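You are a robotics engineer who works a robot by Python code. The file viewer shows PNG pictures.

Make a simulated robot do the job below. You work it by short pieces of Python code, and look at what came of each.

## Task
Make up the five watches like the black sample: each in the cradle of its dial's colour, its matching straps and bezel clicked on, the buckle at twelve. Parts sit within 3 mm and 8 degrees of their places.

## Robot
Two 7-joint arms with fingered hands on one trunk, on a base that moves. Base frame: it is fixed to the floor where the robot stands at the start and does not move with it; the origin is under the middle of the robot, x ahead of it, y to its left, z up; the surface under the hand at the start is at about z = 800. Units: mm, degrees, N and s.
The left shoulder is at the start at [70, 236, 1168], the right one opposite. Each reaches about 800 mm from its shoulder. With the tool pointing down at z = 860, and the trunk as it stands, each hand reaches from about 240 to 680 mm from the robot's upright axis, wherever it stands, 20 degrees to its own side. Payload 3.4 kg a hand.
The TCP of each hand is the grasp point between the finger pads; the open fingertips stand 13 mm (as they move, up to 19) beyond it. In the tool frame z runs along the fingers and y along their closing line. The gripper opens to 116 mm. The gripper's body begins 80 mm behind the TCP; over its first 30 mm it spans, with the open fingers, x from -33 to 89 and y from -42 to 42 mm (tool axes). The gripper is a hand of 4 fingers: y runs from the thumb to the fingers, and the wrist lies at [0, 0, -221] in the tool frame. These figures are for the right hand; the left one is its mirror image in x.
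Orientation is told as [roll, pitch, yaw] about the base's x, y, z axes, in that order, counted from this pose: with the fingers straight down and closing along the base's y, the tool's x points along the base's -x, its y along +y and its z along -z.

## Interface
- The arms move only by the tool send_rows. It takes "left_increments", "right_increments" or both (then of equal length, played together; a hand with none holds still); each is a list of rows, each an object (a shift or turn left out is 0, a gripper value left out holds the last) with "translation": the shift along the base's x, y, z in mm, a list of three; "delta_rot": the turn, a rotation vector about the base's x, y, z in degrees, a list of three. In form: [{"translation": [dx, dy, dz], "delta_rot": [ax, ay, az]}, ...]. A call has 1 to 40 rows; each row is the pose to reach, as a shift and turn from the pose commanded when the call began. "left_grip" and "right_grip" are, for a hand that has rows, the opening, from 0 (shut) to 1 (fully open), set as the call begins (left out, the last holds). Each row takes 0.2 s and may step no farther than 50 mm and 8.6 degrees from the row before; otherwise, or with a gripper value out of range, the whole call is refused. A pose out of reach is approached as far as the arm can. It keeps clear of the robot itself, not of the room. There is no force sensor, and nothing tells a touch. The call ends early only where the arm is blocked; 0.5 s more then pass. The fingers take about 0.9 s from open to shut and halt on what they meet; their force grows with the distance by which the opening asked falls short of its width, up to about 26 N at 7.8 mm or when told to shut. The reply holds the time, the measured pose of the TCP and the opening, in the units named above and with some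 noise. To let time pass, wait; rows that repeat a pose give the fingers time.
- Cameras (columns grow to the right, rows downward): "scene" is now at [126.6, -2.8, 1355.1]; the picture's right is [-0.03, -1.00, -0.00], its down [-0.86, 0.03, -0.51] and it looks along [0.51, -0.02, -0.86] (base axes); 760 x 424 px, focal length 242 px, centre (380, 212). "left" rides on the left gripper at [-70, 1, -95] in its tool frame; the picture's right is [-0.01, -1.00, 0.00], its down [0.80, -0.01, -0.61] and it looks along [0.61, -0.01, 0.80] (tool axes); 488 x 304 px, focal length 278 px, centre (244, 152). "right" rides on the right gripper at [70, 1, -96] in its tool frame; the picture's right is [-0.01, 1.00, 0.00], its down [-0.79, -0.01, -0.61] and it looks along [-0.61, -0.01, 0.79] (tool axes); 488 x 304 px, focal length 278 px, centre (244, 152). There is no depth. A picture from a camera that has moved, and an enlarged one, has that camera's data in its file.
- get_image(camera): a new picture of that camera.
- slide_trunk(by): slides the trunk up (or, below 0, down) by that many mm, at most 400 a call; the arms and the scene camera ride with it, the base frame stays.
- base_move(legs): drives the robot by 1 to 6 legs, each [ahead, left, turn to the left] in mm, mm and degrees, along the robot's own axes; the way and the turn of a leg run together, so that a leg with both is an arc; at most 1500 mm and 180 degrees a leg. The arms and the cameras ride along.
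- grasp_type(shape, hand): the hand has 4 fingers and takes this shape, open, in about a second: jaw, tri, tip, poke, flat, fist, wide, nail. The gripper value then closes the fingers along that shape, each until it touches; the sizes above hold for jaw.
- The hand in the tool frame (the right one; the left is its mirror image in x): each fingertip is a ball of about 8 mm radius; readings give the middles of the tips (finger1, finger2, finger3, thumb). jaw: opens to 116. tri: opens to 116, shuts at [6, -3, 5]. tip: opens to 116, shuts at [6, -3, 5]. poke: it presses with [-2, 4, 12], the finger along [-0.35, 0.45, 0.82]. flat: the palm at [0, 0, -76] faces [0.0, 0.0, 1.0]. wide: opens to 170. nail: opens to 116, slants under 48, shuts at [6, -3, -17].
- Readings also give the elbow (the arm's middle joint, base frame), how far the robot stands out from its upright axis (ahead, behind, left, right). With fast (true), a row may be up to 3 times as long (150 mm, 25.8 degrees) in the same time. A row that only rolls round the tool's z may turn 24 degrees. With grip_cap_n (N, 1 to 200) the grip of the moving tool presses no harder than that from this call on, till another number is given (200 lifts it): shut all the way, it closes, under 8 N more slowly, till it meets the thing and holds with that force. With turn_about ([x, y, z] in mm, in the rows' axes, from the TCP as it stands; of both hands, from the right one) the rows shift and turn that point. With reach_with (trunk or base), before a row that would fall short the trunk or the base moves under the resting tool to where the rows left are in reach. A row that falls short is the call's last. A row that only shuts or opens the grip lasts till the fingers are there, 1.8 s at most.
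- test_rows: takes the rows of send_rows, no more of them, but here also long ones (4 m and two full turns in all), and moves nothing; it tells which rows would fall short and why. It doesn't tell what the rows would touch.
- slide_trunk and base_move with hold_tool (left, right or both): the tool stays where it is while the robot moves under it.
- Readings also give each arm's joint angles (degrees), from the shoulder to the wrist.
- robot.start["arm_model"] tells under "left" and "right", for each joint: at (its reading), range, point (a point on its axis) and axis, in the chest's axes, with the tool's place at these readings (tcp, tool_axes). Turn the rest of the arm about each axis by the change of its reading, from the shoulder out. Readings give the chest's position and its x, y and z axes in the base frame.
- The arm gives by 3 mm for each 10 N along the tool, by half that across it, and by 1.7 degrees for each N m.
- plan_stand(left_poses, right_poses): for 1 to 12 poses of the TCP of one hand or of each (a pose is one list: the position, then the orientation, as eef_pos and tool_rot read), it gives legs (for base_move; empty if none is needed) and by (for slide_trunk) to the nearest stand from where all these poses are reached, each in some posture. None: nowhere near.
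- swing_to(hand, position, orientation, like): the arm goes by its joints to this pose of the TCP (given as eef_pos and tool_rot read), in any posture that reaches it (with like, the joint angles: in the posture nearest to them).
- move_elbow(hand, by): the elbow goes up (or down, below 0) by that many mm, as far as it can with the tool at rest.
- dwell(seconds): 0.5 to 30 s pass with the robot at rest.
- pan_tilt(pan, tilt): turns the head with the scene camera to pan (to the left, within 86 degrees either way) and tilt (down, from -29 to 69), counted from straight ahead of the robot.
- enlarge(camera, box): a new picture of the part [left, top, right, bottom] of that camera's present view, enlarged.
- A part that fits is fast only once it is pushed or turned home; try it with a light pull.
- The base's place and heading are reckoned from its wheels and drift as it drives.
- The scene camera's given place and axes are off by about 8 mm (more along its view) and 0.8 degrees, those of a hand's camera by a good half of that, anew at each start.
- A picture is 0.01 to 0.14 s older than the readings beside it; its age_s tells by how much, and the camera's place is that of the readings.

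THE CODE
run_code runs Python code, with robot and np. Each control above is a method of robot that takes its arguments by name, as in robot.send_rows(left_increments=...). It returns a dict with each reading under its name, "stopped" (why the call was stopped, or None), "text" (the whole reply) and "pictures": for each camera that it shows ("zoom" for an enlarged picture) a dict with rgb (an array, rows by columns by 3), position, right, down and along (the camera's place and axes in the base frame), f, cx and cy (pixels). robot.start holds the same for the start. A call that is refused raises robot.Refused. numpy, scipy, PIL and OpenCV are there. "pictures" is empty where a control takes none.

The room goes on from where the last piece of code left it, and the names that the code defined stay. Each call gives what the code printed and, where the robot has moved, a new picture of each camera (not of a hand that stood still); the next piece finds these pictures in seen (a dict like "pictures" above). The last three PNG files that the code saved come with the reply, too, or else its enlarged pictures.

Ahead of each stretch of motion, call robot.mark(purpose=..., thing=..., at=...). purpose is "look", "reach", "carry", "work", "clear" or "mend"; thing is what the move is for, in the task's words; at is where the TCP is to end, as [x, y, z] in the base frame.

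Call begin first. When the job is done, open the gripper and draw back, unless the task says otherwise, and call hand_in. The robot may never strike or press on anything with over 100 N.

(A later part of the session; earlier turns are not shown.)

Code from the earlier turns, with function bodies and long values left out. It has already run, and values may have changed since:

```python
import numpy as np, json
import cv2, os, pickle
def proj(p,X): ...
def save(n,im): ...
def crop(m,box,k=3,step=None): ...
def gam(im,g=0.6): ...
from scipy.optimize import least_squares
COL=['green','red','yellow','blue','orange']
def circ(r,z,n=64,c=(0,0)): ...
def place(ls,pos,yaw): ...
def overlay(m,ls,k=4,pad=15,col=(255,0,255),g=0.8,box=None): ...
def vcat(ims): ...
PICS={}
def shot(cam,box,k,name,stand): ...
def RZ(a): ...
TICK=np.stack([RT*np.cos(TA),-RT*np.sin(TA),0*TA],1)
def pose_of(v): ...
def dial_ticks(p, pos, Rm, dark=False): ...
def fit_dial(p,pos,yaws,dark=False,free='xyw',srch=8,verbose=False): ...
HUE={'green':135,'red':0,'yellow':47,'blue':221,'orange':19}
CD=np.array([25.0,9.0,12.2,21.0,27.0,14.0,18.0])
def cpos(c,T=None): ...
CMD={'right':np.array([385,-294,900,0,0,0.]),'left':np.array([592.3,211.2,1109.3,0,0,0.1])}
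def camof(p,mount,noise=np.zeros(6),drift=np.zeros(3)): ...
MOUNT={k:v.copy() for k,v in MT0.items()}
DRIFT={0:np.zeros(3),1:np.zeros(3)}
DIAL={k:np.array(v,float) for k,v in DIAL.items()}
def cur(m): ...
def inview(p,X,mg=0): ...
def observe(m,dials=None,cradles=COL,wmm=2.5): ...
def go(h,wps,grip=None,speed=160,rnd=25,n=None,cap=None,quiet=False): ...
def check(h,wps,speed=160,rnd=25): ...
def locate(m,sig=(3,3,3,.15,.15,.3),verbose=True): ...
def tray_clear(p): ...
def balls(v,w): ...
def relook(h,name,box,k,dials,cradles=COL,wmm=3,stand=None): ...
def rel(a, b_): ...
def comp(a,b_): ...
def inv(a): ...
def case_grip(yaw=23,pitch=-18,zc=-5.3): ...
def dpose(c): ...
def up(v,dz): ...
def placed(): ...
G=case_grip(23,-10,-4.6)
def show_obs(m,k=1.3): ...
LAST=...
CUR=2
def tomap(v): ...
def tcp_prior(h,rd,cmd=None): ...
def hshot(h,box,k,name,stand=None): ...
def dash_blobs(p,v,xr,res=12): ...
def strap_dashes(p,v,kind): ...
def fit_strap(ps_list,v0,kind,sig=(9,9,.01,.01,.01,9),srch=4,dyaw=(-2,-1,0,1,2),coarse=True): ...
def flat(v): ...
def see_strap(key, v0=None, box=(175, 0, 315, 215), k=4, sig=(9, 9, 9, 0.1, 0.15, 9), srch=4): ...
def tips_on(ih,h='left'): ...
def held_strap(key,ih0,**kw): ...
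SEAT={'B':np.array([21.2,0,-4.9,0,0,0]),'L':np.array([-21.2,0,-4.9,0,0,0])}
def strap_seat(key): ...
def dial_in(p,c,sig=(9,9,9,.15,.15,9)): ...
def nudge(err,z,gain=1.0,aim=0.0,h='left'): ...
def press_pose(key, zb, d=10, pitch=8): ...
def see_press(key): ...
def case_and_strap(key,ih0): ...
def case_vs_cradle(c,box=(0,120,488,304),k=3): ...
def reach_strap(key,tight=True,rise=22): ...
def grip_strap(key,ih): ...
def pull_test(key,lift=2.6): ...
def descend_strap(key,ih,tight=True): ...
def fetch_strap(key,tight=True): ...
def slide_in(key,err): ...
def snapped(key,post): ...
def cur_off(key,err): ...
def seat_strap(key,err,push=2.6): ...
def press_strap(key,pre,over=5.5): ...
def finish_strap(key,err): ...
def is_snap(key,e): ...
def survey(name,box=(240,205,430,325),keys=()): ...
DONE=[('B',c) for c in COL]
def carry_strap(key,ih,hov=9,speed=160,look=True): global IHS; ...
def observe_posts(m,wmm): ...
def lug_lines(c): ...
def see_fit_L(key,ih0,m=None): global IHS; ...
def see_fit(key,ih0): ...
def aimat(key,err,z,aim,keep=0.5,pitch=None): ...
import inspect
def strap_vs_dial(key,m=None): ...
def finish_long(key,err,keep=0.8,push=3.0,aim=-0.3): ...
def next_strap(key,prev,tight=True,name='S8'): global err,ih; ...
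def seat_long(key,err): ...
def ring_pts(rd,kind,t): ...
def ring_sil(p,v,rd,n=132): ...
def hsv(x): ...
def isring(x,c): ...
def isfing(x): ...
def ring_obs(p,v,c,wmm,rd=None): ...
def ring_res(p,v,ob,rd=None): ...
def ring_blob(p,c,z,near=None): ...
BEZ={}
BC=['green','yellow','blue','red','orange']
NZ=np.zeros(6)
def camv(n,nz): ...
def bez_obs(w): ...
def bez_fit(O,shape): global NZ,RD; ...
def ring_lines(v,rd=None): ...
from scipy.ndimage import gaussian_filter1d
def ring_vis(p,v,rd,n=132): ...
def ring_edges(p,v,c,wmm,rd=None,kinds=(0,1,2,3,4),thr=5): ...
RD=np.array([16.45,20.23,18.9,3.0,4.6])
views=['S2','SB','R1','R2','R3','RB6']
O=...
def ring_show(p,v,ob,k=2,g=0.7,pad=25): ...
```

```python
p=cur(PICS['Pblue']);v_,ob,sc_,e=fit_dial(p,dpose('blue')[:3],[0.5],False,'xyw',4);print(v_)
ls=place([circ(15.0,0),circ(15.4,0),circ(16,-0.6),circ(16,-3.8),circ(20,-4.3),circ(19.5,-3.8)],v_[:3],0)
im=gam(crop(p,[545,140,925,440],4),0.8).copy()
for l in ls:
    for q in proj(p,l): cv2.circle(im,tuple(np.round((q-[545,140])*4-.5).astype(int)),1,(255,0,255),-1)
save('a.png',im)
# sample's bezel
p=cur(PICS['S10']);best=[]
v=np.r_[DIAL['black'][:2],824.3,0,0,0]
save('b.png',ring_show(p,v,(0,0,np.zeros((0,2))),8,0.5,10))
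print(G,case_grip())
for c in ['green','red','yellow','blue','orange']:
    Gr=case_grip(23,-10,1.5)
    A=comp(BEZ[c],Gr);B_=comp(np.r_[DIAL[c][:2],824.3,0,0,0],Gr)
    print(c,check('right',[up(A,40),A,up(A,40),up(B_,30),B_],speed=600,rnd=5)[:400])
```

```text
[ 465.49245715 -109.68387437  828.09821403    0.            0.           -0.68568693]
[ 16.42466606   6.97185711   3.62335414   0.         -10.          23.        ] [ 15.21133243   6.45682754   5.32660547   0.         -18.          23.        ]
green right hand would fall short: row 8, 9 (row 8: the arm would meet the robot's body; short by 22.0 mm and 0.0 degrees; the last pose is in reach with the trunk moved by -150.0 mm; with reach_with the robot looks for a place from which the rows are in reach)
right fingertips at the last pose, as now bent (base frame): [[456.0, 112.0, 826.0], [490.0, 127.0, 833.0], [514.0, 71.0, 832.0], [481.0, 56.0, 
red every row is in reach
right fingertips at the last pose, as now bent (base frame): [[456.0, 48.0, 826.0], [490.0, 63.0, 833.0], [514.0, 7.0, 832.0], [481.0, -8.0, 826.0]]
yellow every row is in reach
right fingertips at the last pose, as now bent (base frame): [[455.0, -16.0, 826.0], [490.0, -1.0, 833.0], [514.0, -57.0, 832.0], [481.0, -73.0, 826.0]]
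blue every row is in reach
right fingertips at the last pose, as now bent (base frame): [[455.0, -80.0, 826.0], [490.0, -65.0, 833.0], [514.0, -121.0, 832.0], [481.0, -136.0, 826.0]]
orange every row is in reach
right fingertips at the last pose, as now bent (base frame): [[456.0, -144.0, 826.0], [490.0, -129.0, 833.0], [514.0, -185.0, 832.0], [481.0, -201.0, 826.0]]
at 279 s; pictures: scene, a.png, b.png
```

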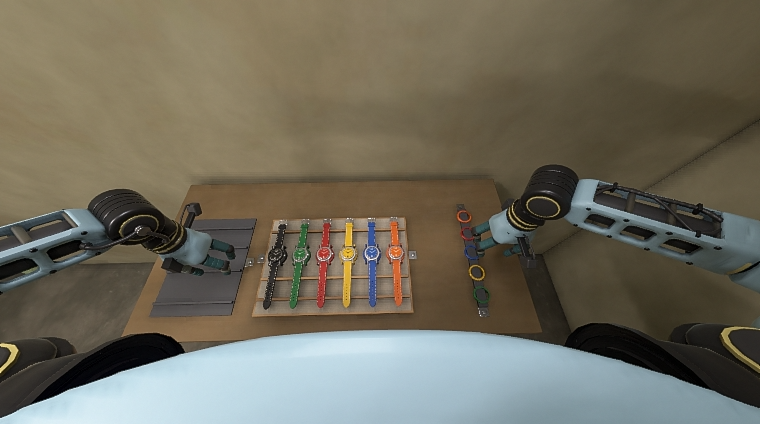

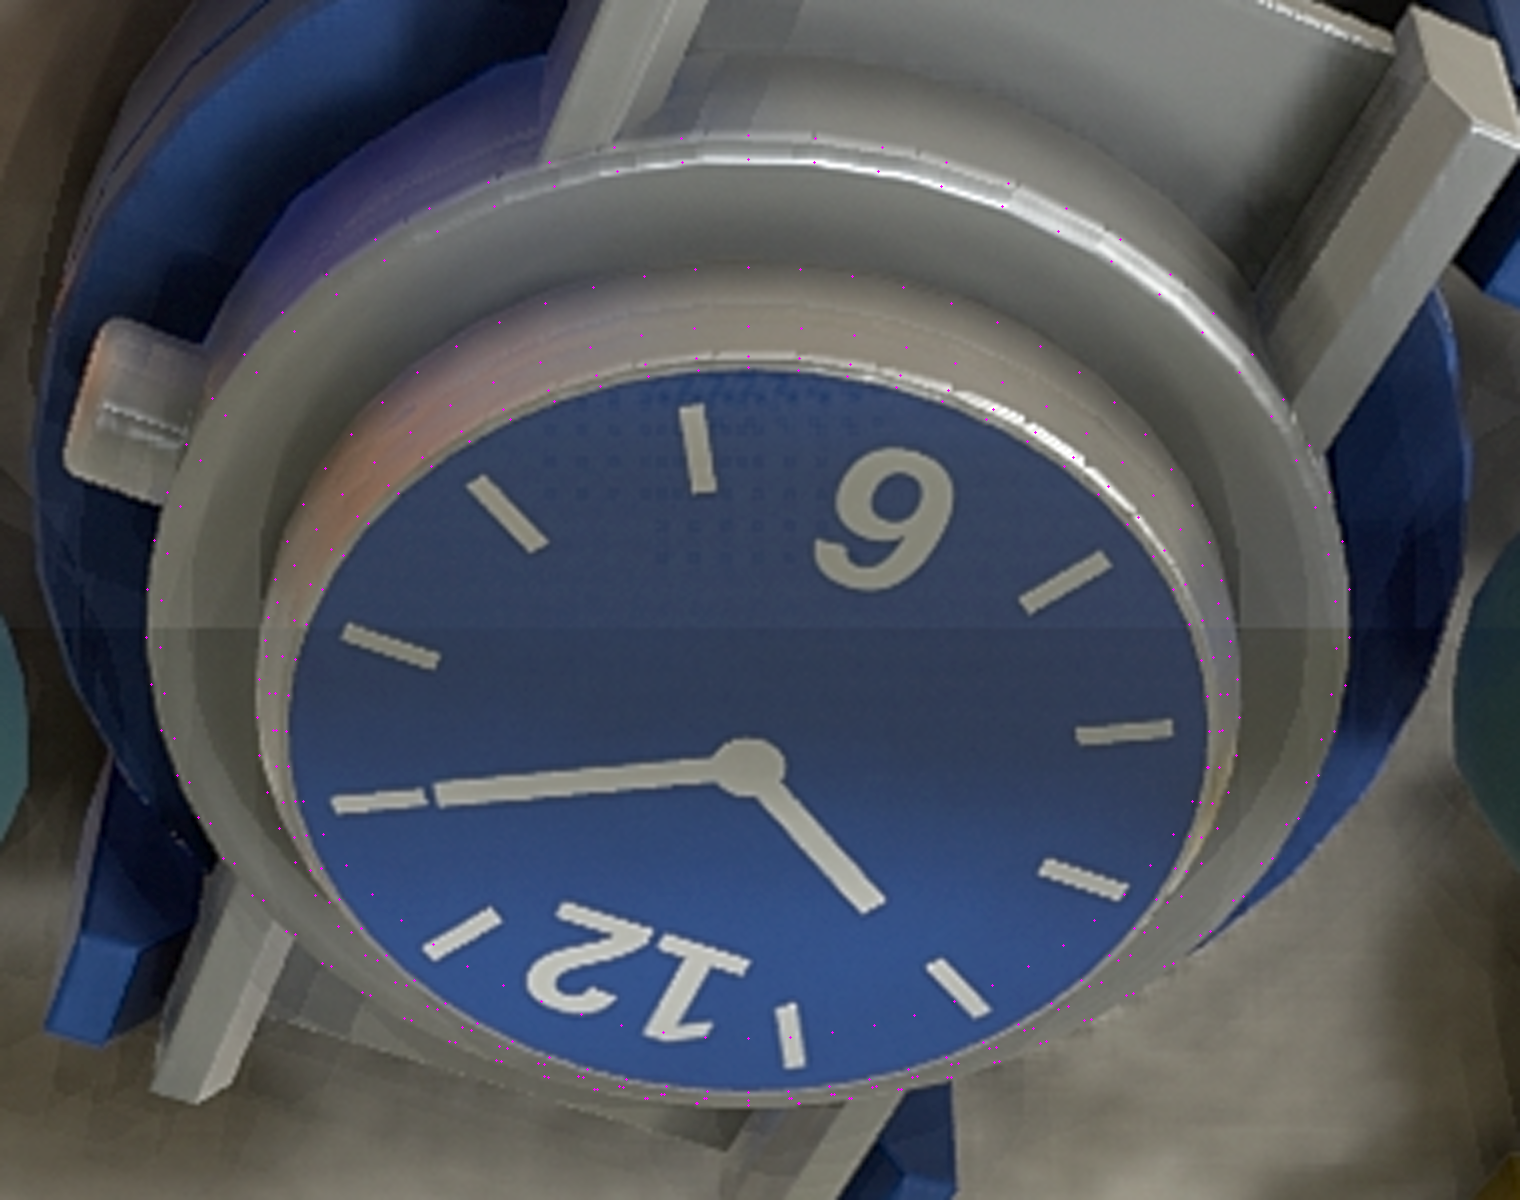

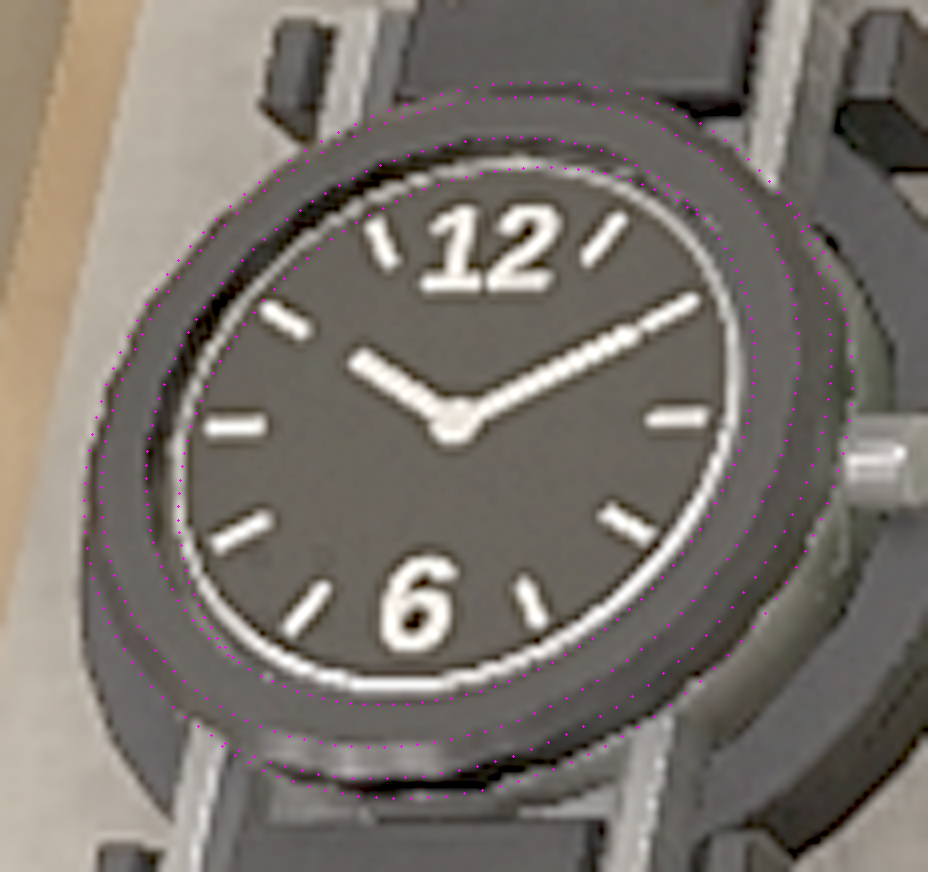

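```python
ZRS=824.25
def rseat(c): return np.r_[DIAL[c][:2],ZRS,0,0,0]
GR=case_grip(23,-15,1.8);print(GR)
sh=np.array([-22,91,0,0,0,0.])
for c in ['orange','red','blue','yellow','green']:
    A=comp(BEZ[c],GR)-sh;B_=comp(rseat(c),GR)-sh;Pr=np.r_[rseat(c)[:2],840,0,0,23]-sh
    print(c,check('right',[up(A,40),up(A,-3),up(A,40),up(B_,30),up(B_,-4),Pr,Pr+[0,35,0,0,0,0]],speed=600,rnd=5)[:200].split('\n')[0])
for w in(37,48):
    for k_,q in balls(comp(rseat('yellow'),GR),w).items(): print(w,k_,(q-rseat('yellow')[:3]).round(1),tray_clear(q))
# ripple phase of each ring
for n in('RB6','R3','R2'):
    for c in BC:
        if (n,c) in O:
            ob=O[n,c];e=ring_res(camv(n,NZ),BEZ[c],ob);sel=np.isin(ob[0],(2,4,1))
            amp={N:2*np.mean(e[sel]*np.exp(-1j*N*ob[1][sel])) for N in range(16,40)};N=max(amp,key=lambda N:abs(amp[N]))
            print(n,c,N,round(abs(amp[N]),2),'phase deg',round(-np.degrees(np.angle(amp[N]))/N,1))
print(CD,robot.start['arm_model']['right'])
```

```text
[ 15.70242788   6.66528519  11.54719099   0.         -15.          23.        ]
orange every row is in reach
red every row is in reach
blue every row is in reach
yellow every row is in reach
green every row is in reach
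37 (1, 1) [23.4 38.7 11.6] [(np.float64(8.4), 'postred'), (np.float64(13.2), 'rimred')]
37 (1, -1) [ 44.1 -10.1  11.6] [(np.float64(14.9), 'postyellow'), (np.float64(19.0), 'felt')]
37 (-1, 1) [-10.4  24.4   1.8] [(np.float64(1.1), 'rimyellow'), (np.float64(5.5), 'postyellow')]
37 (-1, -1) [ 10.4 -24.4   1.8] [(np.float64(1.2), 'rimyellow'), (np.float64(5.8), 'postyellow')]
48 (1, 1) [21.3 43.8 11.6] [(np.float64(6.8), 'postred'), (np.float64(11.4), 'rimred')]
48 (1, -1) [ 46.3 -15.1  11.6] [(np.float64(16.3), 'postyellow'), (np.float64(19.0), 'felt')]
48 (-1, 1) [-12.5  29.5   1.8] [(np.float64(3.3), 'rimyellow'), (np.float64(7.1), 'postyellow')]
48 (-1, -1) [ 12.5 -29.5   1.8] [(np.float64(3.6), 'rimyellow'), (np.float64(6.7), 'rimblue')]
RB6 yellow 24 0.1 phase deg -7.2
RB6 blue 24 0.09 phase deg -7.0
RB6 red 24 0.08 phase deg -7.0
RB6 orange 24 0.07 phase deg -7.3
R3 green 23 0.08 phase deg 2.3
R3 yellow 24 0.07 phase deg -7.1
R3 blue 24 0.06 phase deg -6.9
R3 red 24 0.06 phase deg -7.3
R2 green 24 0.1 phase deg -6.7
R2 yellow 24 0.1 phase deg -7.0
R2 blue 24 0.07 phase deg -7.0
R2 red 24 0.07 phase deg -7.3
R2 orange 24 0.06 phase deg -7.0
[24.86811508  8.14501228 12.38535565 21.5123268  26.92229066 13.88812441 17.97063104] {'at': [-20.37, 123.66, 34.27, 118.56, 122.11, -83.31, -47.48], 'range': [[-66.0, 170.0], [-23.0, 147.0], [-147.0, 147.0], [2.0, 144.0], [-164.0, 164.0], [-115.0, 115.0], [-172.0, 172.0]], 'point': [[66.9, -168.8, 0.3], [66.9, -235.7, 0.4], [82.6, -304.0, 43.0], [146.1, -454.3, 147.1], [234.9, -405.7, 151.3], [385.9, -267.1, 127.9], [386.2, -267.1, 72.9]], 'axis': [[0.0, -1.0, 0.0004], [-0.9384, 0.0001, 0.3456], [0.1915, -0.8322, 0.5204], [-0.2907, 0.4583, 0.8399], [0.7318, 0.672, -0.1134], [0.6766, -0.7363, 0.0031], [0.0043, -0.0003, -1.0]], 'slides':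 [False, False, False, False, False, False, False], 'tcp': [386.9, -267.1, -93.5], 'tool_axes': [[-1.0, -0.001, -0.0043], [-0.001, 1.0, -0.0003], [0.0043, -0.0003, -1.0]]}
at 279 s; pictures: scene
```

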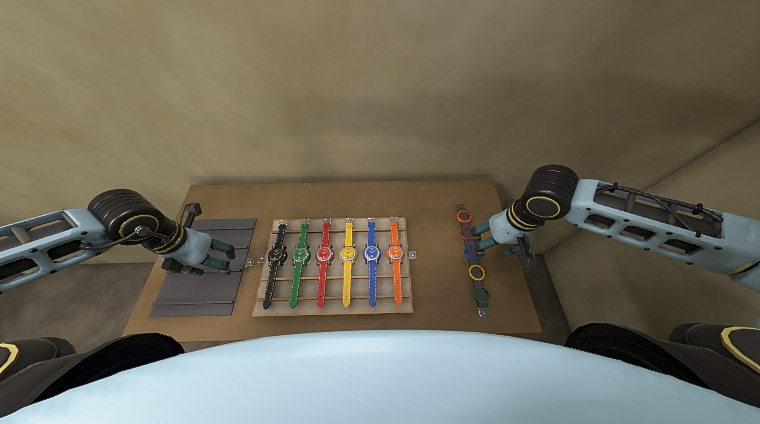

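```python
key_b=[k_ for k_ in LAST if 'heading' in k_][0]
b0=np.array(LAST[key_b],float)
def frommap(v,d): return np.r_[RZ(-d[2])@(np.array(v[:3])-[d[0],d[1],0]),v[3],v[4],v[5]-d[2]]
old={h:frommap(CMD[h],DRIFT[CUR]) for h in CMD}
robot.mark(purpose='reach',thing='bezels (stand from which all five watches are in reach)',at=[426.,-308.,900.])
LAST=robot.base_move(legs=[[-22,91,0]]);print(LAST['text'])
b1=np.array(LAST[key_b],float);dth=b1[2]-b0[2]
ODO={h:np.r_[RZ(dth)@(old[h][:3]-[b0[0],b0[1],0])+[b1[0],b1[1],0],old[h][3],old[h][4],old[h][5]+dth] for h in old}
print(ODO,DRIFT)
```

```text
t: 281.2
left_eef_pos: [395.3, 346.1, 899.2]
left_tool_rot: [0.1, 0.0, 0.3]
left_width: 44.3
left_shape: jaw
left_fingertips: [[-19.3, 29.3, 5.5], [19.4, 30.9, 5.7], [18.6, -29.7, 5.0], [-18.4, -30.1, 5.4]]
left_joint angles: [48.4, 98.0, -78.0, 129.4, -105.3, 64.3, -54.2]
left_elbow: [158.7, 481.4, 1260.3]
right_eef_pos: [428.8, -305.8, 898.7]
right_tool_rot: [0.3, -0.1, 0.2]
right_width: 44.8
right_shape: jaw
right_fingertips: [[19.3, 30.2, 5.3], [-19.1, 31.1, 4.5], [-18.6, -29.9, 5.4], [17.1, -30.8, 4.3]]
right_joint angles: [47.2, 78.1, -72.2, 130.9, 67.5, -77.2, -36.0]
right_elbow: [235.2, -529.8, 1199.4]
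trunk travel left (down, up): [-755.0, 185.0]
robot x, y, heading: [97.4, -31.3, 0.6]
stands out: [399.0, 263.0, 575.0, 566.0]
chest position: [97.3, -32.7, 1247.7]
chest axes: [[1.0, 0.0045, -0.0016], [-0.0045, 1.0, 0.0006], [0.0016, -0.0005, 1.0]]
head pan, tilt: [-1.8, 59.1]
{'right': array([ 431.83985192, -302.63439783,  900.        ,    0.        ,    0.        ,    0.7       ]), 'left': array([395.08433933, 346.38418861, 900.        ,   0.        ,   0.        ,   0.8618637 ])} {0: array([-0.72698699, -0.03906002,  0.00135279]), 1: array([0., 0., 0.]), 2: array([ 0.11171958, -1.43398973, -0.1618637 ])}
at 281 s; pictures: scene, right, left
```

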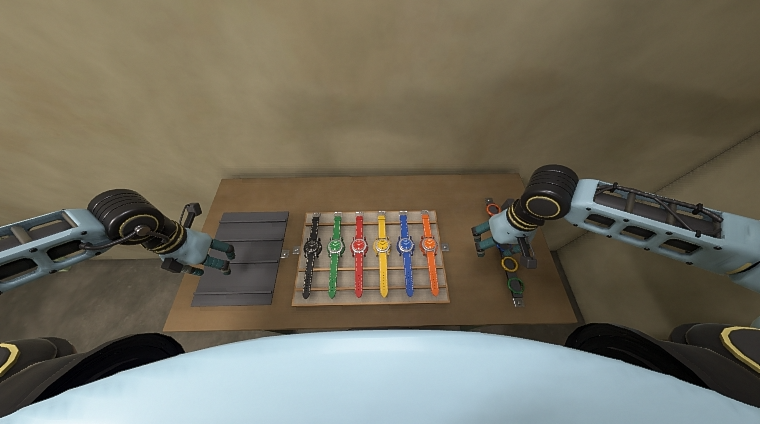

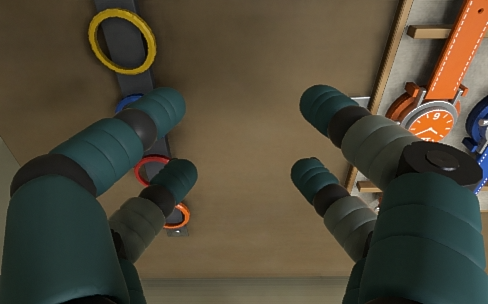

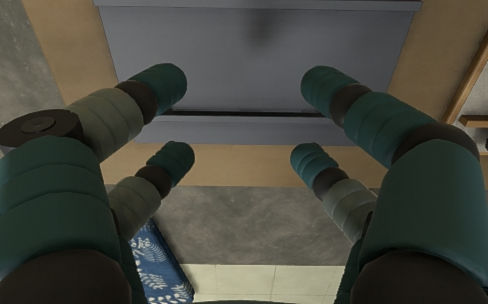

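```python
A0=np.array([[419.0,254.2],[449.7,-399.8],[118.3,-123.3],[184.2,385.7],[253.7,-622.1],[116.9,-121.4]]);A1=np.array([[395.3,346.1],[428.8,-305.8],[97.3,-32.7],[158.7,481.4],[235.2,-529.8],[97.4,-31.3]])
so=least_squares(lambda z:(A0@RZ(z[2])[:2,:2].T+z[:2]-A1).ravel(),[-22,91,0.2]);print(so.x,so.fun.round(1));dz_=so.x
ODO={h:np.r_[RZ(dz_[2])@old[h][:3]+[dz_[0],dz_[1],0],old[h][3],old[h][4],old[h][5]+dz_[2]] for h in old};print(ODO)
DRIFT[3]=DRIFT[2].copy();CUR=3
SBOX=(278,198,468,318)
m=shot('scene',list(SBOX),6,'S11',3)
observe(m,dials=['black']+COL,wmm=4);locate(m,sig=(8,8,3,.15,.15,1));print(observe(m,dials=['black']+COL,wmm=1.5));locate(m,sig=(8,8,3,.15,.15,1))
p1=cur(m);W_=np.array([cpos(c) for c in ['black']+COL]+[BEZ[c][:3] for c in BC]);uv=proj(p1,W_)
nz=PICS['S10']['noise']
so=least_squares(lambda d:(proj(camof(m,MOUNT['scene'],nz*[1,1,1,1,1,0],d),W_)-uv).ravel(),DRIFT[3]);print(so.x,abs(so.fun).max())
DRIFT[3]=so.x;m['noise']=nz.copy();locate(m)
for h in CMD: CMD[h]=tomap(ODO[h])
print(CMD)
m=survey('S11',box=SBOX,keys=DONE)
mR,tv=relook('right','R20',[340,0,488,200],4,['orange'],wmm=4,stand=1)
```

```text
[-22.14912167  90.86366569   0.34955706] [-0.   1.5  1.2 -0.4 -0.4  1.   1.  -3.7  0.1  0.1 -1.9  1.5]
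{'right': array([ 428.26337149, -303.1957537 ,  900.        ,    0.        ,    0.        ,    0.34955706]), 'left': array([395.47816798, 346.03550224, 900.        ,   0.        ,   0.        ,   0.51142076])}
S11 [-0.98  0.43 -0.47  0.03 -0.1  -0.05] 0.16
({'black': 10, 'green': 10, 'red': 10, 'yellow': 10, 'blue': 10, 'orange': 10}, {'green': 21, 'red': 39, 'yellow': 36, 'blue': 35, 'orange': 33})
S11 [ 0.11  0.37 -0.06  0.03 -0.   -0.05] 0.15
[ 0.51584718 -0.81347631 -0.21212479] 0.09404596686960076
S11 [-0.21 -0.06 -0.04  0.03  0.    0.  ] 0.15
{'right': array([ 427.65377178, -305.59269768,  900.        ,    0.        ,    0.        ,    0.13743227]), 'left': array([397.27242081, 343.7554884 , 900.        ,   0.        ,   0.        ,   0.29929597])}
({'black': 10}, {'green': 22, 'red': 39, 'yellow': 37, 'blue': 35, 'orange': 34})
S11 [-0.09 -0.16 -0.08  0.04  0.01  0.01] 0.16
black case - seat [ 0.01 -0.03 -0.02] 10 0.06 | B [-0.    0.01  0.04] 30 | L [0.05 0.02 0.06] 56 
green case - seat [ 0.28  0.31 -0.16] 10 0.1 | B [ 0.   -0.01  0.17] 30 | L [0.04 0.02 0.43] 56 
red case - seat [ 0.44 -0.05  1.04] 10 0.07 | B [-0.01  0.07 -0.59] 30 | L [0.03 0.04 0.19] 56 
yellow case - seat [ 0.01 -0.26  0.49] 10 0.09 | B [-0.03  0.04 -0.19] 30 | L [ 0.04 -0.    0.01] 56 
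blue case - seat [-0.08 -0.07  1.01] 10 0.09 | B [-0.02  0.04 -0.47] 30 | L [ 0.04 -0.03 -0.57] 56 
orange case - seat [ 0.44 -0.43 -0.17] 10 0.08 | B [-0.02 -0.02  0.97] 30 | L [ 0.06 -0.02 -0.08] 56 
({'orange': 7}, {'blue': 20, 'orange': 38})
R20 true tcp [ 428.55 -307.23  900.05    0.22   -0.13    0.01] minus cmd [ 0.9  -1.64  0.05  0.22 -0.13 -0.13] med res 0.2
at 281 s; pictures: 1907_zoom.png, 1908_zoom.png, 1909_zoom.png
```

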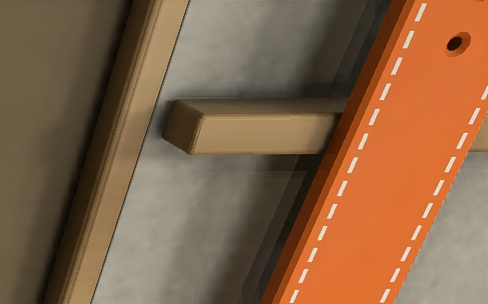

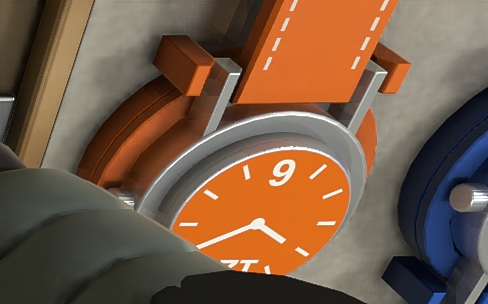

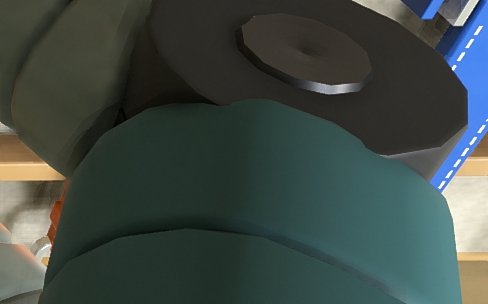

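```python
def ring_coarse(p,v,srch=3.0):
    Sl,px=ring_vis(p,v,RD,96);H_,W_=p['rgb'].shape[:2]
    g=cv2.GaussianBlur(p['rgb'].astype(np.float32),(0,0),max(1,0.2*px));gx=cv2.Sobel(g,-1,1,0)/8;gy=cv2.Sobel(g,-1,0,1)/8
    uv=np.array([x[2] for x in Sl]);nr=np.array([x[3] for x in Sl]);kd=np.array([x[0] for x in Sl]);wt=np.array([1,.8,.5,.6,1.3])[kd]
    best=None;d=np.arange(-srch,srch+.01,0.2)*px;DX,DY=[a.ravel() for a in np.meshgrid(d,d)];cen=proj(p,v[None,:3]+[0,0,2])[0];dist=p['f']/px
    for dz in np.arange(-3,3.1,1.5):
        u2=cen+(uv-cen)*dist/(dist+dz)
        X=np.clip(np.round(u2[None,:,0]+DX[:,None]-.5).astype(int),0,W_-1);Y=np.clip(np.round(u2[None,:,1]+DY[:,None]-.5).astype(int),0,H_-1)
        sc=(np.sqrt(np.linalg.norm(gx[Y,X]*nr[None,:,0,None]+gy[Y,X]*nr[None,:,1,None],axis=2).clip(0,12))*wt).mean(1);j=sc.argmax()
        if best is None or sc[j]>best[0]: best=(sc[j],DX[j],DY[j],dz)
    e=(v[:3]-p['position']);e/=np.linalg.norm(e);zc=(v[:3]-p['position'])@p['along']
    return np.r_[v[:3]+(best[1]*p['right']+best[2]*p['down'])*zc/p['f']+e*best[3],v[3:]],best[0]
def ring_fit(p,v0,c,sig=(9,9,9,.15,.15),srch=3.0,tilts=((0,0),)):
    cand=[ring_coarse(p,v0+[0,0,0,a,b_,0],srch) for a,b_ in tilts] if srch else [(v0,0)]
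    v=max(cand,key=lambda x:x[1])[0].copy()
    for w in(0.8,0.6,0.45,0.45):
        ob=ring_edges(p,v,c,w,thr=4)
        if len(ob[0])<30: return None,ob,9
        so=least_squares(lambda z:np.r_[ring_res(p,np.r_[z,v[5]],ob)/0.25,(z-v0[:5])/np.array(sig)],v[:5],loss='cauchy',f_scale=1.2);v[:5]=so.x
    return v,ob,np.median(abs(ring_res(p,v,ob)))
def see_ring(c,v0=None,sig=(9,9,9,.15,.15),srch=4,tilts=((0,0),)):
    v0=BEZ[c] if v0 is None else v0
    p0=camof(dict(robot.get_image(camera='right')['pictures']['right'],cam='right',tcp=tcp_prior('right',LAST,CMD['right'])),MOUNT['right'])
    q=proj(p0,np.vstack(ring_lines(v0)));box=[int(max(0,q[:,0].min()-14)),int(max(0,q[:,1].min()-14)),int(min(488,q[:,0].max()+14)),int(min(304,q[:,1].max()+14))]
    m=hshot('right',box,4,'RG',1);p=cur(m);v,ob,e=ring_fit(p,v0,c,sig,srch,tilts)
    save('a.png',ring_show(p,v0 if v is None else v,ob,2,0.7,50))
    if v is None: print('no ring');return None
    ih=rel(m['tcp'],v);print(c,'n',np.bincount(ob[0],minlength=5),'res',round(e,2),'ih',ih.round(2),'- planned',(ih-inv(GR)).round(2));return ih
def tips_ring(ih):
    t=np.array(tips_on(ih,'right'));return [(float(np.hypot(*x[:2]).round(1)),float(np.degrees(np.arctan2(x[1],x[0])).round()),float(x[2])) for x in t]
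OFFR=np.array([0,0.6,1.2,0,0,0.])
def reach_ring(c,first=False):
    T=comp(BEZ[c],GR);c0=CMD['right'].copy()
    wp=([] if first else [np.r_[c0[:2],c0[2]+18,c0[3:]]])+[np.r_[(T-OFFR)[:2],862,T[3:]],up(T-OFFR,16)]
    tx=check('right',wp+[T],speed=180,rnd=18)
    if not tx.startswith('every row'): print(tx);return
    robot.mark(purpose='reach',thing=c+' bezel',at=[float(x) for x in T[:3]])
    go('right',wp,grip=48,speed=180,rnd=18)
    return see_ring(c)
c='orange'
ih=reach_ring(c,True)
if ih is not None: print(tips_ring(ih))
```

```text
right t 283.8 cmd [ 592.7 -377.2  835.6   -0.   -15.    23. ] err [ 1.  -1.   0.4  0.1  0.2  0.2] w 46.9 tips [[19.3, 30.2, 5.3], [-19.2, 32.1, 3.6], [-18.8, -32.3, 5.0], [17.1, -30.8, 4.3]]
orange n [ 48  79  60  57 122] res 0.11 ih [-23.05   1.66 -23.47  -6.02  13.57 -23.81] - planned [ -3.58   1.66 -16.73  -0.04  -0.21  -0.09]
[(28.5, 115.0, 18.6), (47.0, 63.0, 30.1), (49.3, -21.0, 28.5), (32.5, -65.0, 20.0)]
at 284 s; pictures: scene, right, a.png
```

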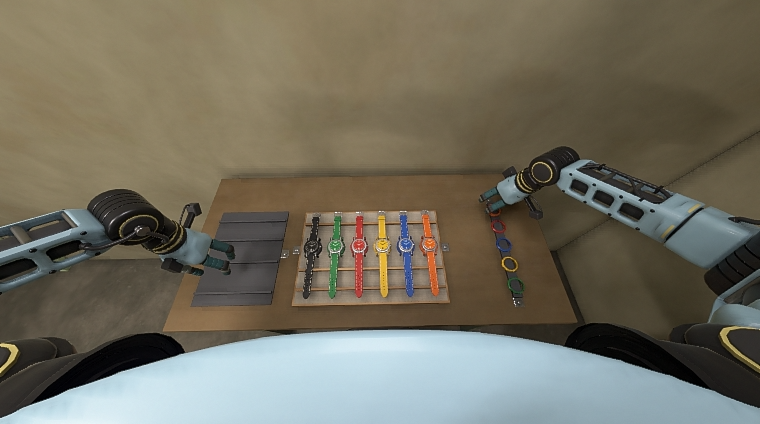

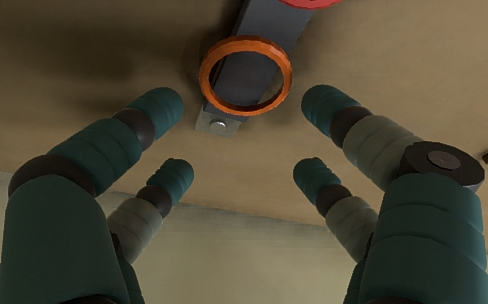

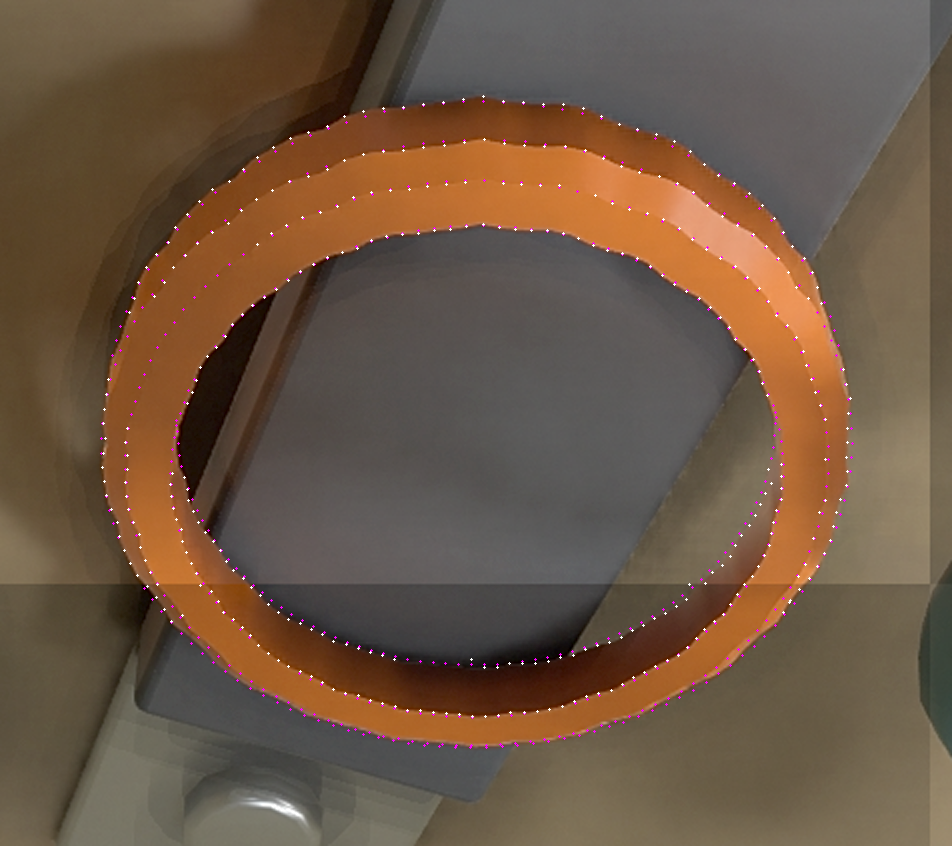

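```python
def true_from(ih,v): return comp(v,inv(ih))
def descend_ring(c,ih):
    T=comp(BEZ[c],GR);off=true_from(ih,BEZ[c])-CMD['right'];off[3:]=0;print('off',off.round(1))
    pred=off*np.array([.7,.7,.5,0,0,0])+OFFR*np.array([.3,.3,.6,0,0,0])
    go('right',[up(T-pred,7),T-pred],speed=45,rnd=3)
    ih=see_ring(c,comp(tcp_prior('right',LAST,CMD['right']),inv(GR)),srch=3)
    if ih is None: return None
    e=true_from(ih,BEZ[c])-T;print('tcp - target',e.round(2),tips_ring(ih));return ih,e
def held_ring(c,ih0,srch=2):
    return see_ring(c,comp(tcp_prior('right',LAST,CMD['right']),ih0),sig=(9,9,9,6,8),srch=srch,tilts=((0,0),(0,5),(0,-5),(5,0),(-5,0)))
def grip_ring(c,ih,e):
    along=(RZ(-23)@e[:3])[0]
    if abs(along)>1.2 or abs(e[2])>1.0:
        go('right',[CMD['right']-np.r_[RZ(23)@[along if abs(along)>0.7 else 0,0,0][:3],0,0,0]-[0,0,e[2] if abs(e[2])>0.7 else 0,0,0,0]],n=2)
    go('right',[CMD['right']],grip=28,n=1,cap=4)
    ih=held_ring(c,inv(GR),3)
    if ih is not None: print(tips_ring(ih))
    return ih
r2=descend_ring(c,ih)
if r2 is not None and np.abs(r2[1][:3]).max()<2.5: ih=grip_ring(c,*r2)
```

```text
off [-0.1 -1.2  2.2  0.   0.   0. ]
right t 284.9 cmd [ 592.7 -375.9  818.9   -0.   -15.    23. ] err [ 1.  -1.4  0.8  0.1  0.2  0.2] w 46.9 tips [[19.3, 30.2, 5.3], [-19.2, 32.1, 3.6], [-18.8, -32.3, 5.0], [17.1, -30.8, 4.3]]
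orange n [ 51  74  79  56 122] res 0.09 ih [-19.87   0.05  -6.86  -6.06  13.71 -23.71] - planned [-0.4   0.05 -0.13 -0.08 -0.08  0.01]
tcp - target [ 0.36  0.08  0.21  0.11  0.04 -0.03] [(30.1, 113.0, 1.7), (48.9, 64.0, 13.3), (49.1, -18.0, 11.7), (30.9, -63.0, 3.1)]
right t 286.2 cmd [ 592.7 -375.9  818.9   -0.   -15.    23. ] err [ 1.  -1.4  0.6  0.1  0.2  0.2] w 31.3 tips [[19.4, 26.5, 5.6], [-18.9, 20.3, 4.9], [-18.8, -20.0, 4.0], [17.8, -25.0, 5.2]]
orange n [ 51  57  74  61 122] res 0.11 ih [-19.77   0.7   -6.21  -5.5   13.79 -23.72] - planned [-0.3   0.7   0.53  0.48  0.01 -0.  ]
[(25.8, 113.0, 0.5), (41.9, 51.0, 11.0), (42.2, -6.0, 12.2), (25.8, -63.0, 1.7)]
at 286 s; pictures: scene, right, a.png
```

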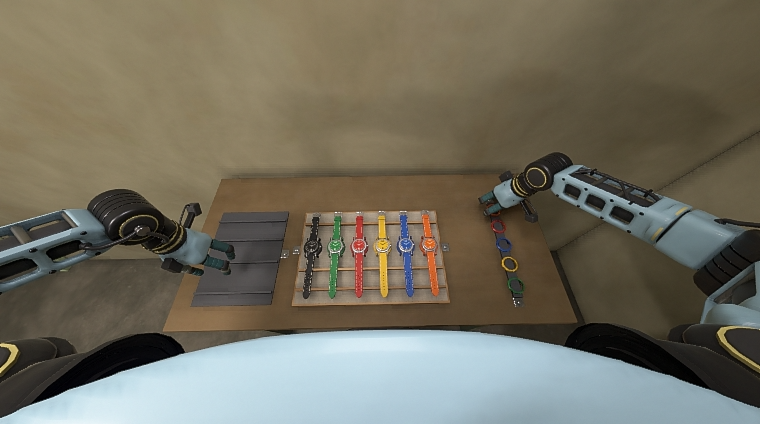

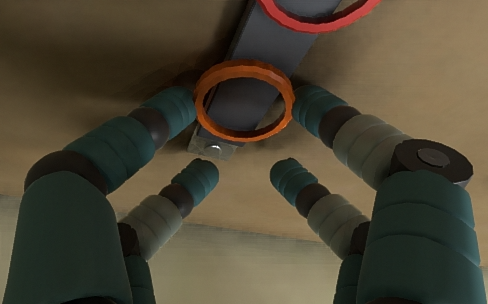

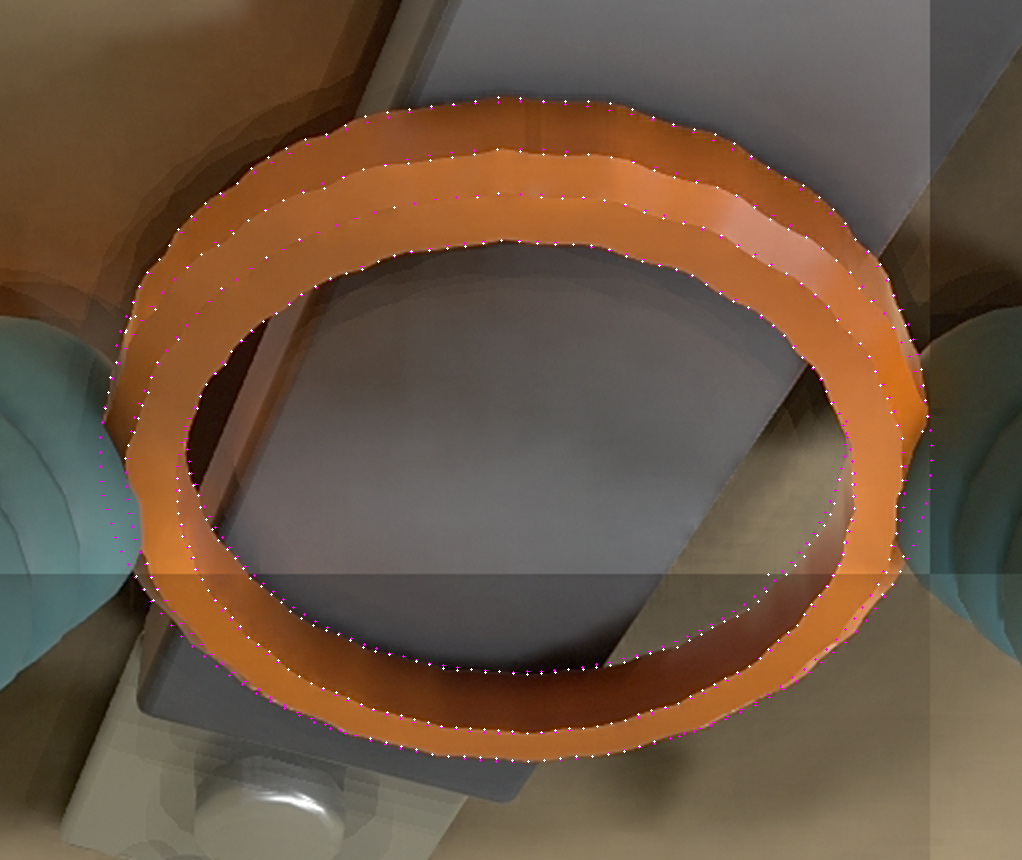

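```python
def see_on(c,ih0,srch=2,tilts=((0,0),(0,5),(0,-5),(5,0),(-5,0)),sig=(9,9,9,6,8),name='RH'):
    global IHR,TVR
    m=hshot('right',[61,0,427,150],4,name,1)
    dl=[x for x in ['black']+COL if x!=c]
    observe(m,dials=dl,wmm=3);locate(m,verbose=False);p=cur(m)
    o=observe(m,dials=dl,wmm=1)
    for it in range(2):
        ob=dial_ticks(cur(m),*pose_of(dpose(c)),c=='yellow')
        if len(ob)>=3: m['dobs'][c]=(np.array([x[0] for x in ob]),np.array([x[1] for x in ob]))
        tv=locate(m,verbose=False)
    p=cur(m);d=dpose(c).copy();nd=0
    if len(ob)>=3:
        ii,uv=m['dobs'][c];nd=len(ii)
        so=least_squares(lambda z:((proj(p,TICK[ii]@RZ(d[5]+z[2]).T+d[:3]+[z[0],z[1],0])-uv)/0.5).ravel(),np.zeros(3),loss='cauchy',f_scale=2);d[:2]+=so.x[:2]
    v,ob,e=ring_fit(p,comp(tv,ih0),c,sig,srch,tilts)
    im=show_obs(m,1);im2=ring_show(p,comp(tv,ih0) if v is None else v,ob,2,0.7,60);save('a.png',vcat([im,im2]))
    if v is None: print('no ring');return None
    IHR=rel(tv,v);TVR=tv;err=v-np.r_[d[:2],ZRS,0,0,0]
    print(c,o,'ticks',nd,'dial-map',(d-dpose(c))[:2].round(2),'n',np.bincount(ob[0],minlength=5),'res',round(e,2))
    print('   ih',IHR.round(2),'| ring-seat',err.round(2),'| true-cmd',(tv-CMD['right']).round(2));return err
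def carry_ring(c,ih,hov=9,speed=150):
    S=rseat(c);c0=comp(CMD['right'],ih)
    cw=[np.r_[c0[:2],844,c0[3:]],np.r_[S[:2],851,S[3:]],up(S,hov)]
    wp=[comp(x,inv(ih)) for x in cw];wp[-1]=wp[-1]-OFFR;wp[-2][:2]=wp[-1][:2]
    tx=check('right',wp,speed=speed,rnd=14)
    if not tx.startswith('every row'): print(tx);return
    robot.mark(purpose='carry',thing='%s bezel to the %s watch'%(c,c),at=[float(x) for x in comp(S,inv(ih))[:3]])
    go('right',wp,speed=speed,rnd=14)
    return see_on(c,ih)
err=carry_ring(c,ih,speed=130)
```

```text
right t 289.7 cmd [ 482.5 -168.1  843.1   -0.5  -14.8   23.1] err [ 1.8 -1.1  0.4  0.4 -0.1 -0.1] w 31.5 tips [[19.4, 26.5, 5.6], [-18.7, 18.5, 2.9], [-19.1, -18.2, 3.0], [17.8, -25.0, 5.2]]
orange ({}, {'blue': 15, 'orange': 28}) ticks 5 dial-map [-0.01  0.01] n [ 45  49  76  63 118] res 0.11
   ih [-19.73   0.65  -6.36  -5.59  13.61 -23.7 ] | ring-seat [ 1.75 -1.79  9.92  0.38 -0.11  0.14] | true-cmd [ 1.66 -1.23  2.28  0.48 -0.11  0.01]
at 290 s; pictures: scene, right, a.png
```

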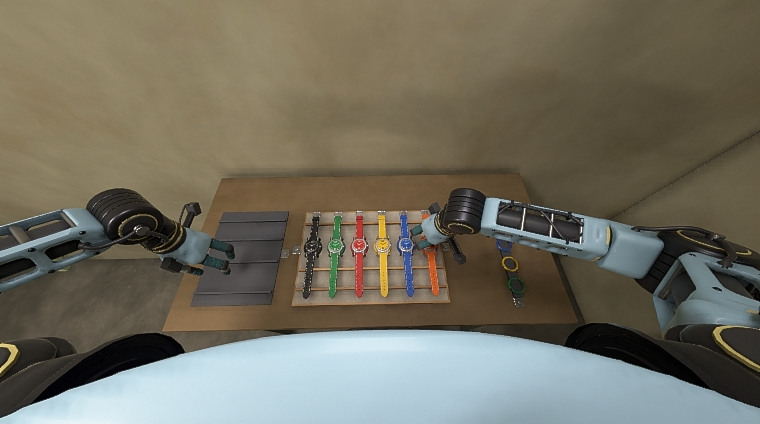

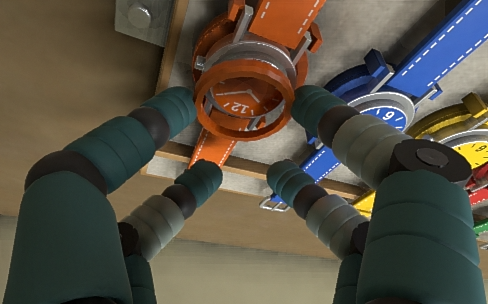

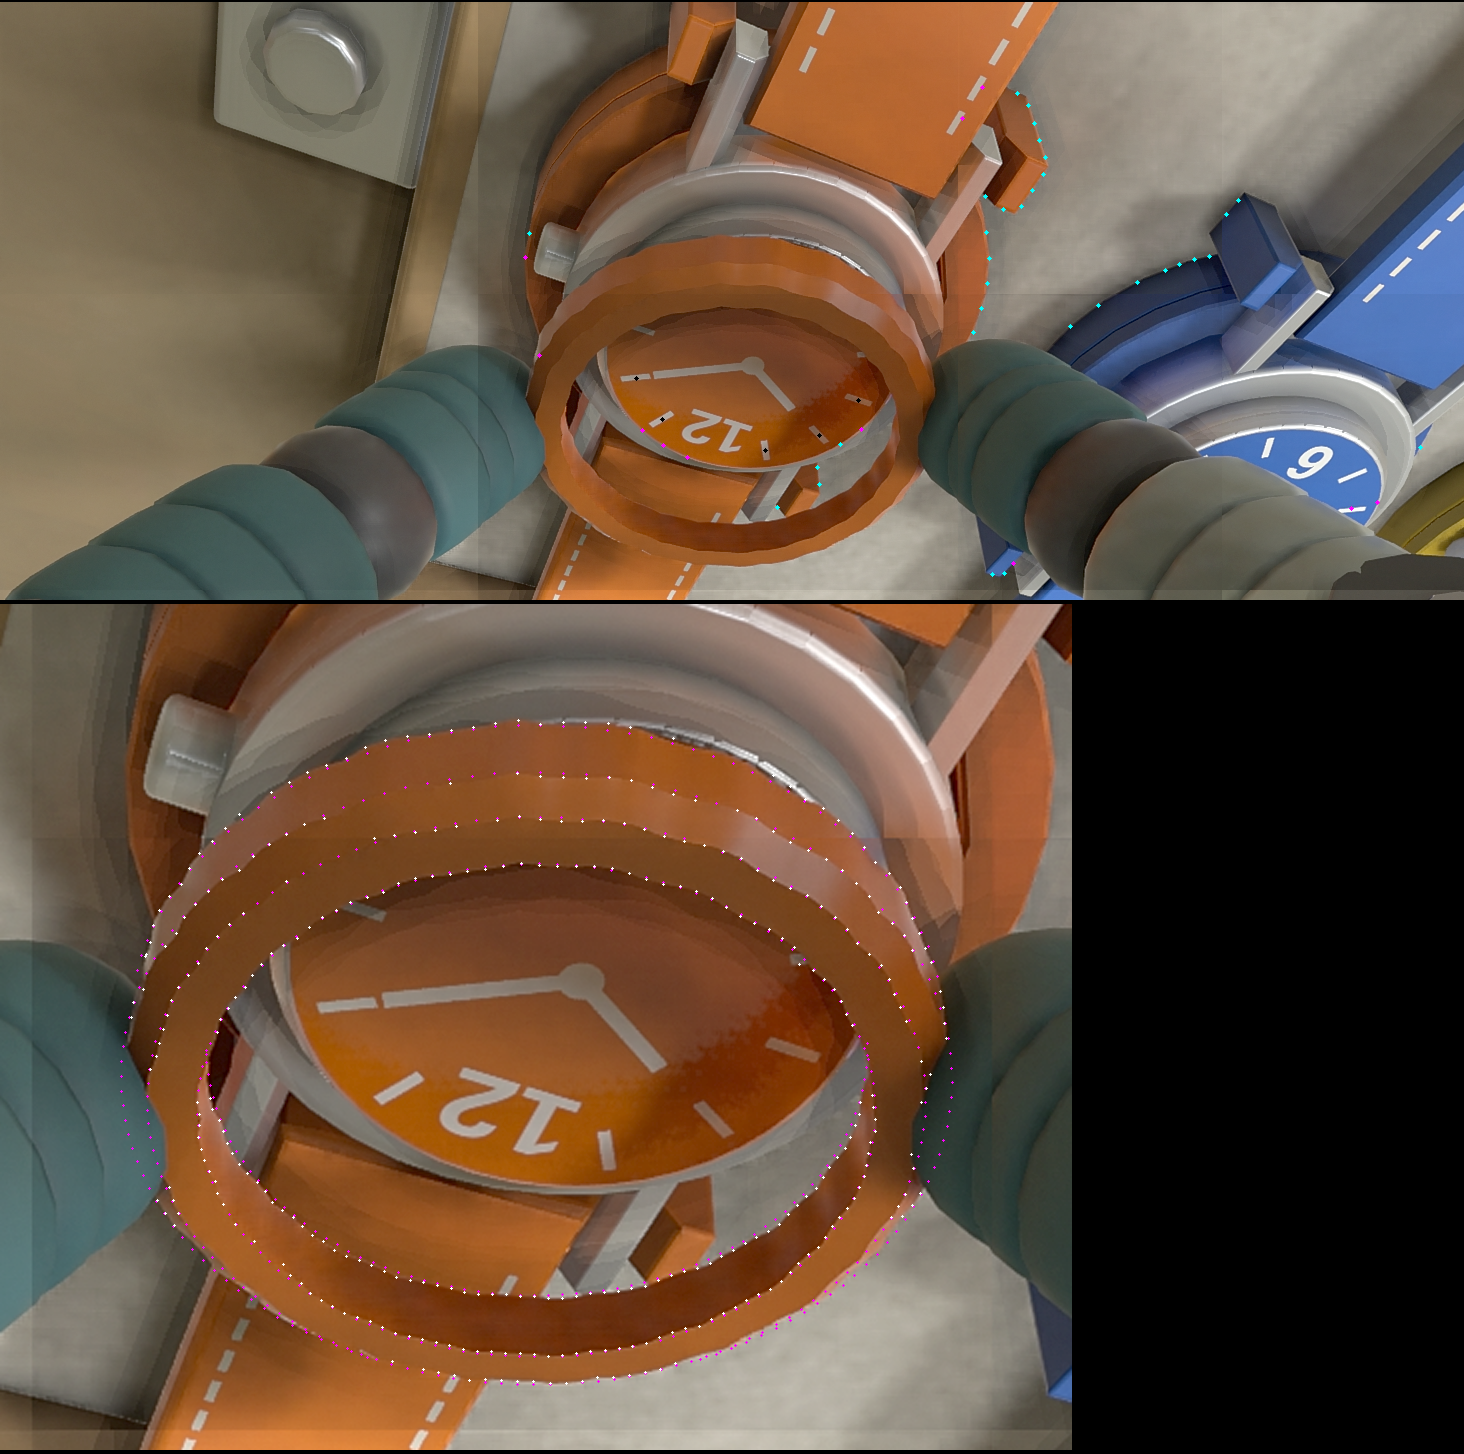

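```python
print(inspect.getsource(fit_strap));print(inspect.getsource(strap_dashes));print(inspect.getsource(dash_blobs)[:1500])
p=cur(PICS['S11']);SREL={}
for c_ in ['black']+COL:
    for kd in 'BL':
        s_,obs,e=fit_strap(p,comp(dpose(c_),SEAT[kd]),kd,sig=(9,9,.01,.01,.01,9),srch=1,dyaw=(-1,0,1));SREL[kd,c_]=rel(dpose(c_),s_)
print({k_:v_.round(2)[[0,1,2,5]].tolist() for k_,v_ in SREL.items()})
```

```text
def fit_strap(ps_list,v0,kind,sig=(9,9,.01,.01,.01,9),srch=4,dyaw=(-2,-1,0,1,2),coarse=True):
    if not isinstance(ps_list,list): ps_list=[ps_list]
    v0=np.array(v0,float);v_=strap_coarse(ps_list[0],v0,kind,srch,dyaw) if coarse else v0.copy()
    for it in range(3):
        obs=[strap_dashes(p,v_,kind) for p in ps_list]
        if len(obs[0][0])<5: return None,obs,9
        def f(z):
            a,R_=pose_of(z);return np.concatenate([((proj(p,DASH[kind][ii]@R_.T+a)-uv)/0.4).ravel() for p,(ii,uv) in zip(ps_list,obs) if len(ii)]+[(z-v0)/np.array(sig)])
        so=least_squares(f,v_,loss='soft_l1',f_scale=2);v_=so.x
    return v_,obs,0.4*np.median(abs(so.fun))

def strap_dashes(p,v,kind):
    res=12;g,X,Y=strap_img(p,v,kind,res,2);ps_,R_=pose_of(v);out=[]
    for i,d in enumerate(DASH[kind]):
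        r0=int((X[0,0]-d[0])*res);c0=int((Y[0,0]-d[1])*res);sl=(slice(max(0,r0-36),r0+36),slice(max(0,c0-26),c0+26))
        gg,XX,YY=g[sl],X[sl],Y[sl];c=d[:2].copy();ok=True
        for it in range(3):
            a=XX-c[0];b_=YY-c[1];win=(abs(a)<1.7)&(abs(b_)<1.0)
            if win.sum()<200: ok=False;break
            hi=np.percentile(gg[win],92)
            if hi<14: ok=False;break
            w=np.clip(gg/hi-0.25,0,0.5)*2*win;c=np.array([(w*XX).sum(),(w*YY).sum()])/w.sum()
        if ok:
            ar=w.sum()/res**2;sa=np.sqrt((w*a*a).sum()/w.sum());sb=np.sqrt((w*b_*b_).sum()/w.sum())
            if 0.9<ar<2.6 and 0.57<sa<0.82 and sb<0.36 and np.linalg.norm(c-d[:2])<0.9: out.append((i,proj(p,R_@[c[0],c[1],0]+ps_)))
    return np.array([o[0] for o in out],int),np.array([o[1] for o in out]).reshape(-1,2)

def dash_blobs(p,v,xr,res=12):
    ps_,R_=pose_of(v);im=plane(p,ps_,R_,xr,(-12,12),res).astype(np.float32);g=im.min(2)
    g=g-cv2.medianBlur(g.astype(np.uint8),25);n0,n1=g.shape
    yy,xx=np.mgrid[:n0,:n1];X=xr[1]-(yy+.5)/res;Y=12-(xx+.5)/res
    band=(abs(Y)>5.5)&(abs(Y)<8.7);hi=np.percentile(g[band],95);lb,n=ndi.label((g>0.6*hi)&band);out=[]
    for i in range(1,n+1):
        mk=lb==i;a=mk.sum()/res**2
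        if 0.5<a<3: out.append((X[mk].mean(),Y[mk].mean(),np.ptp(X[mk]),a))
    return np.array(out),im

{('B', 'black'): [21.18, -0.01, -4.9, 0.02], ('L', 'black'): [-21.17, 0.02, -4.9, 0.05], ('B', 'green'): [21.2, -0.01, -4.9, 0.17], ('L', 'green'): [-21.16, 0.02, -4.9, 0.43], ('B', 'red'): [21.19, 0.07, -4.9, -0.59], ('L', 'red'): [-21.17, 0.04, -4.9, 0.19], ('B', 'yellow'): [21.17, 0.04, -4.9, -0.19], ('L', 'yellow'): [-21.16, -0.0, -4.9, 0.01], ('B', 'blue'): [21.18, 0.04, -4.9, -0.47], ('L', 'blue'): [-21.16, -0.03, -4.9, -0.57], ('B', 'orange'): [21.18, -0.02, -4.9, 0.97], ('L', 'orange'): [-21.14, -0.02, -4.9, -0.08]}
at 290 s; pictures: none, as the robot has not moved
```

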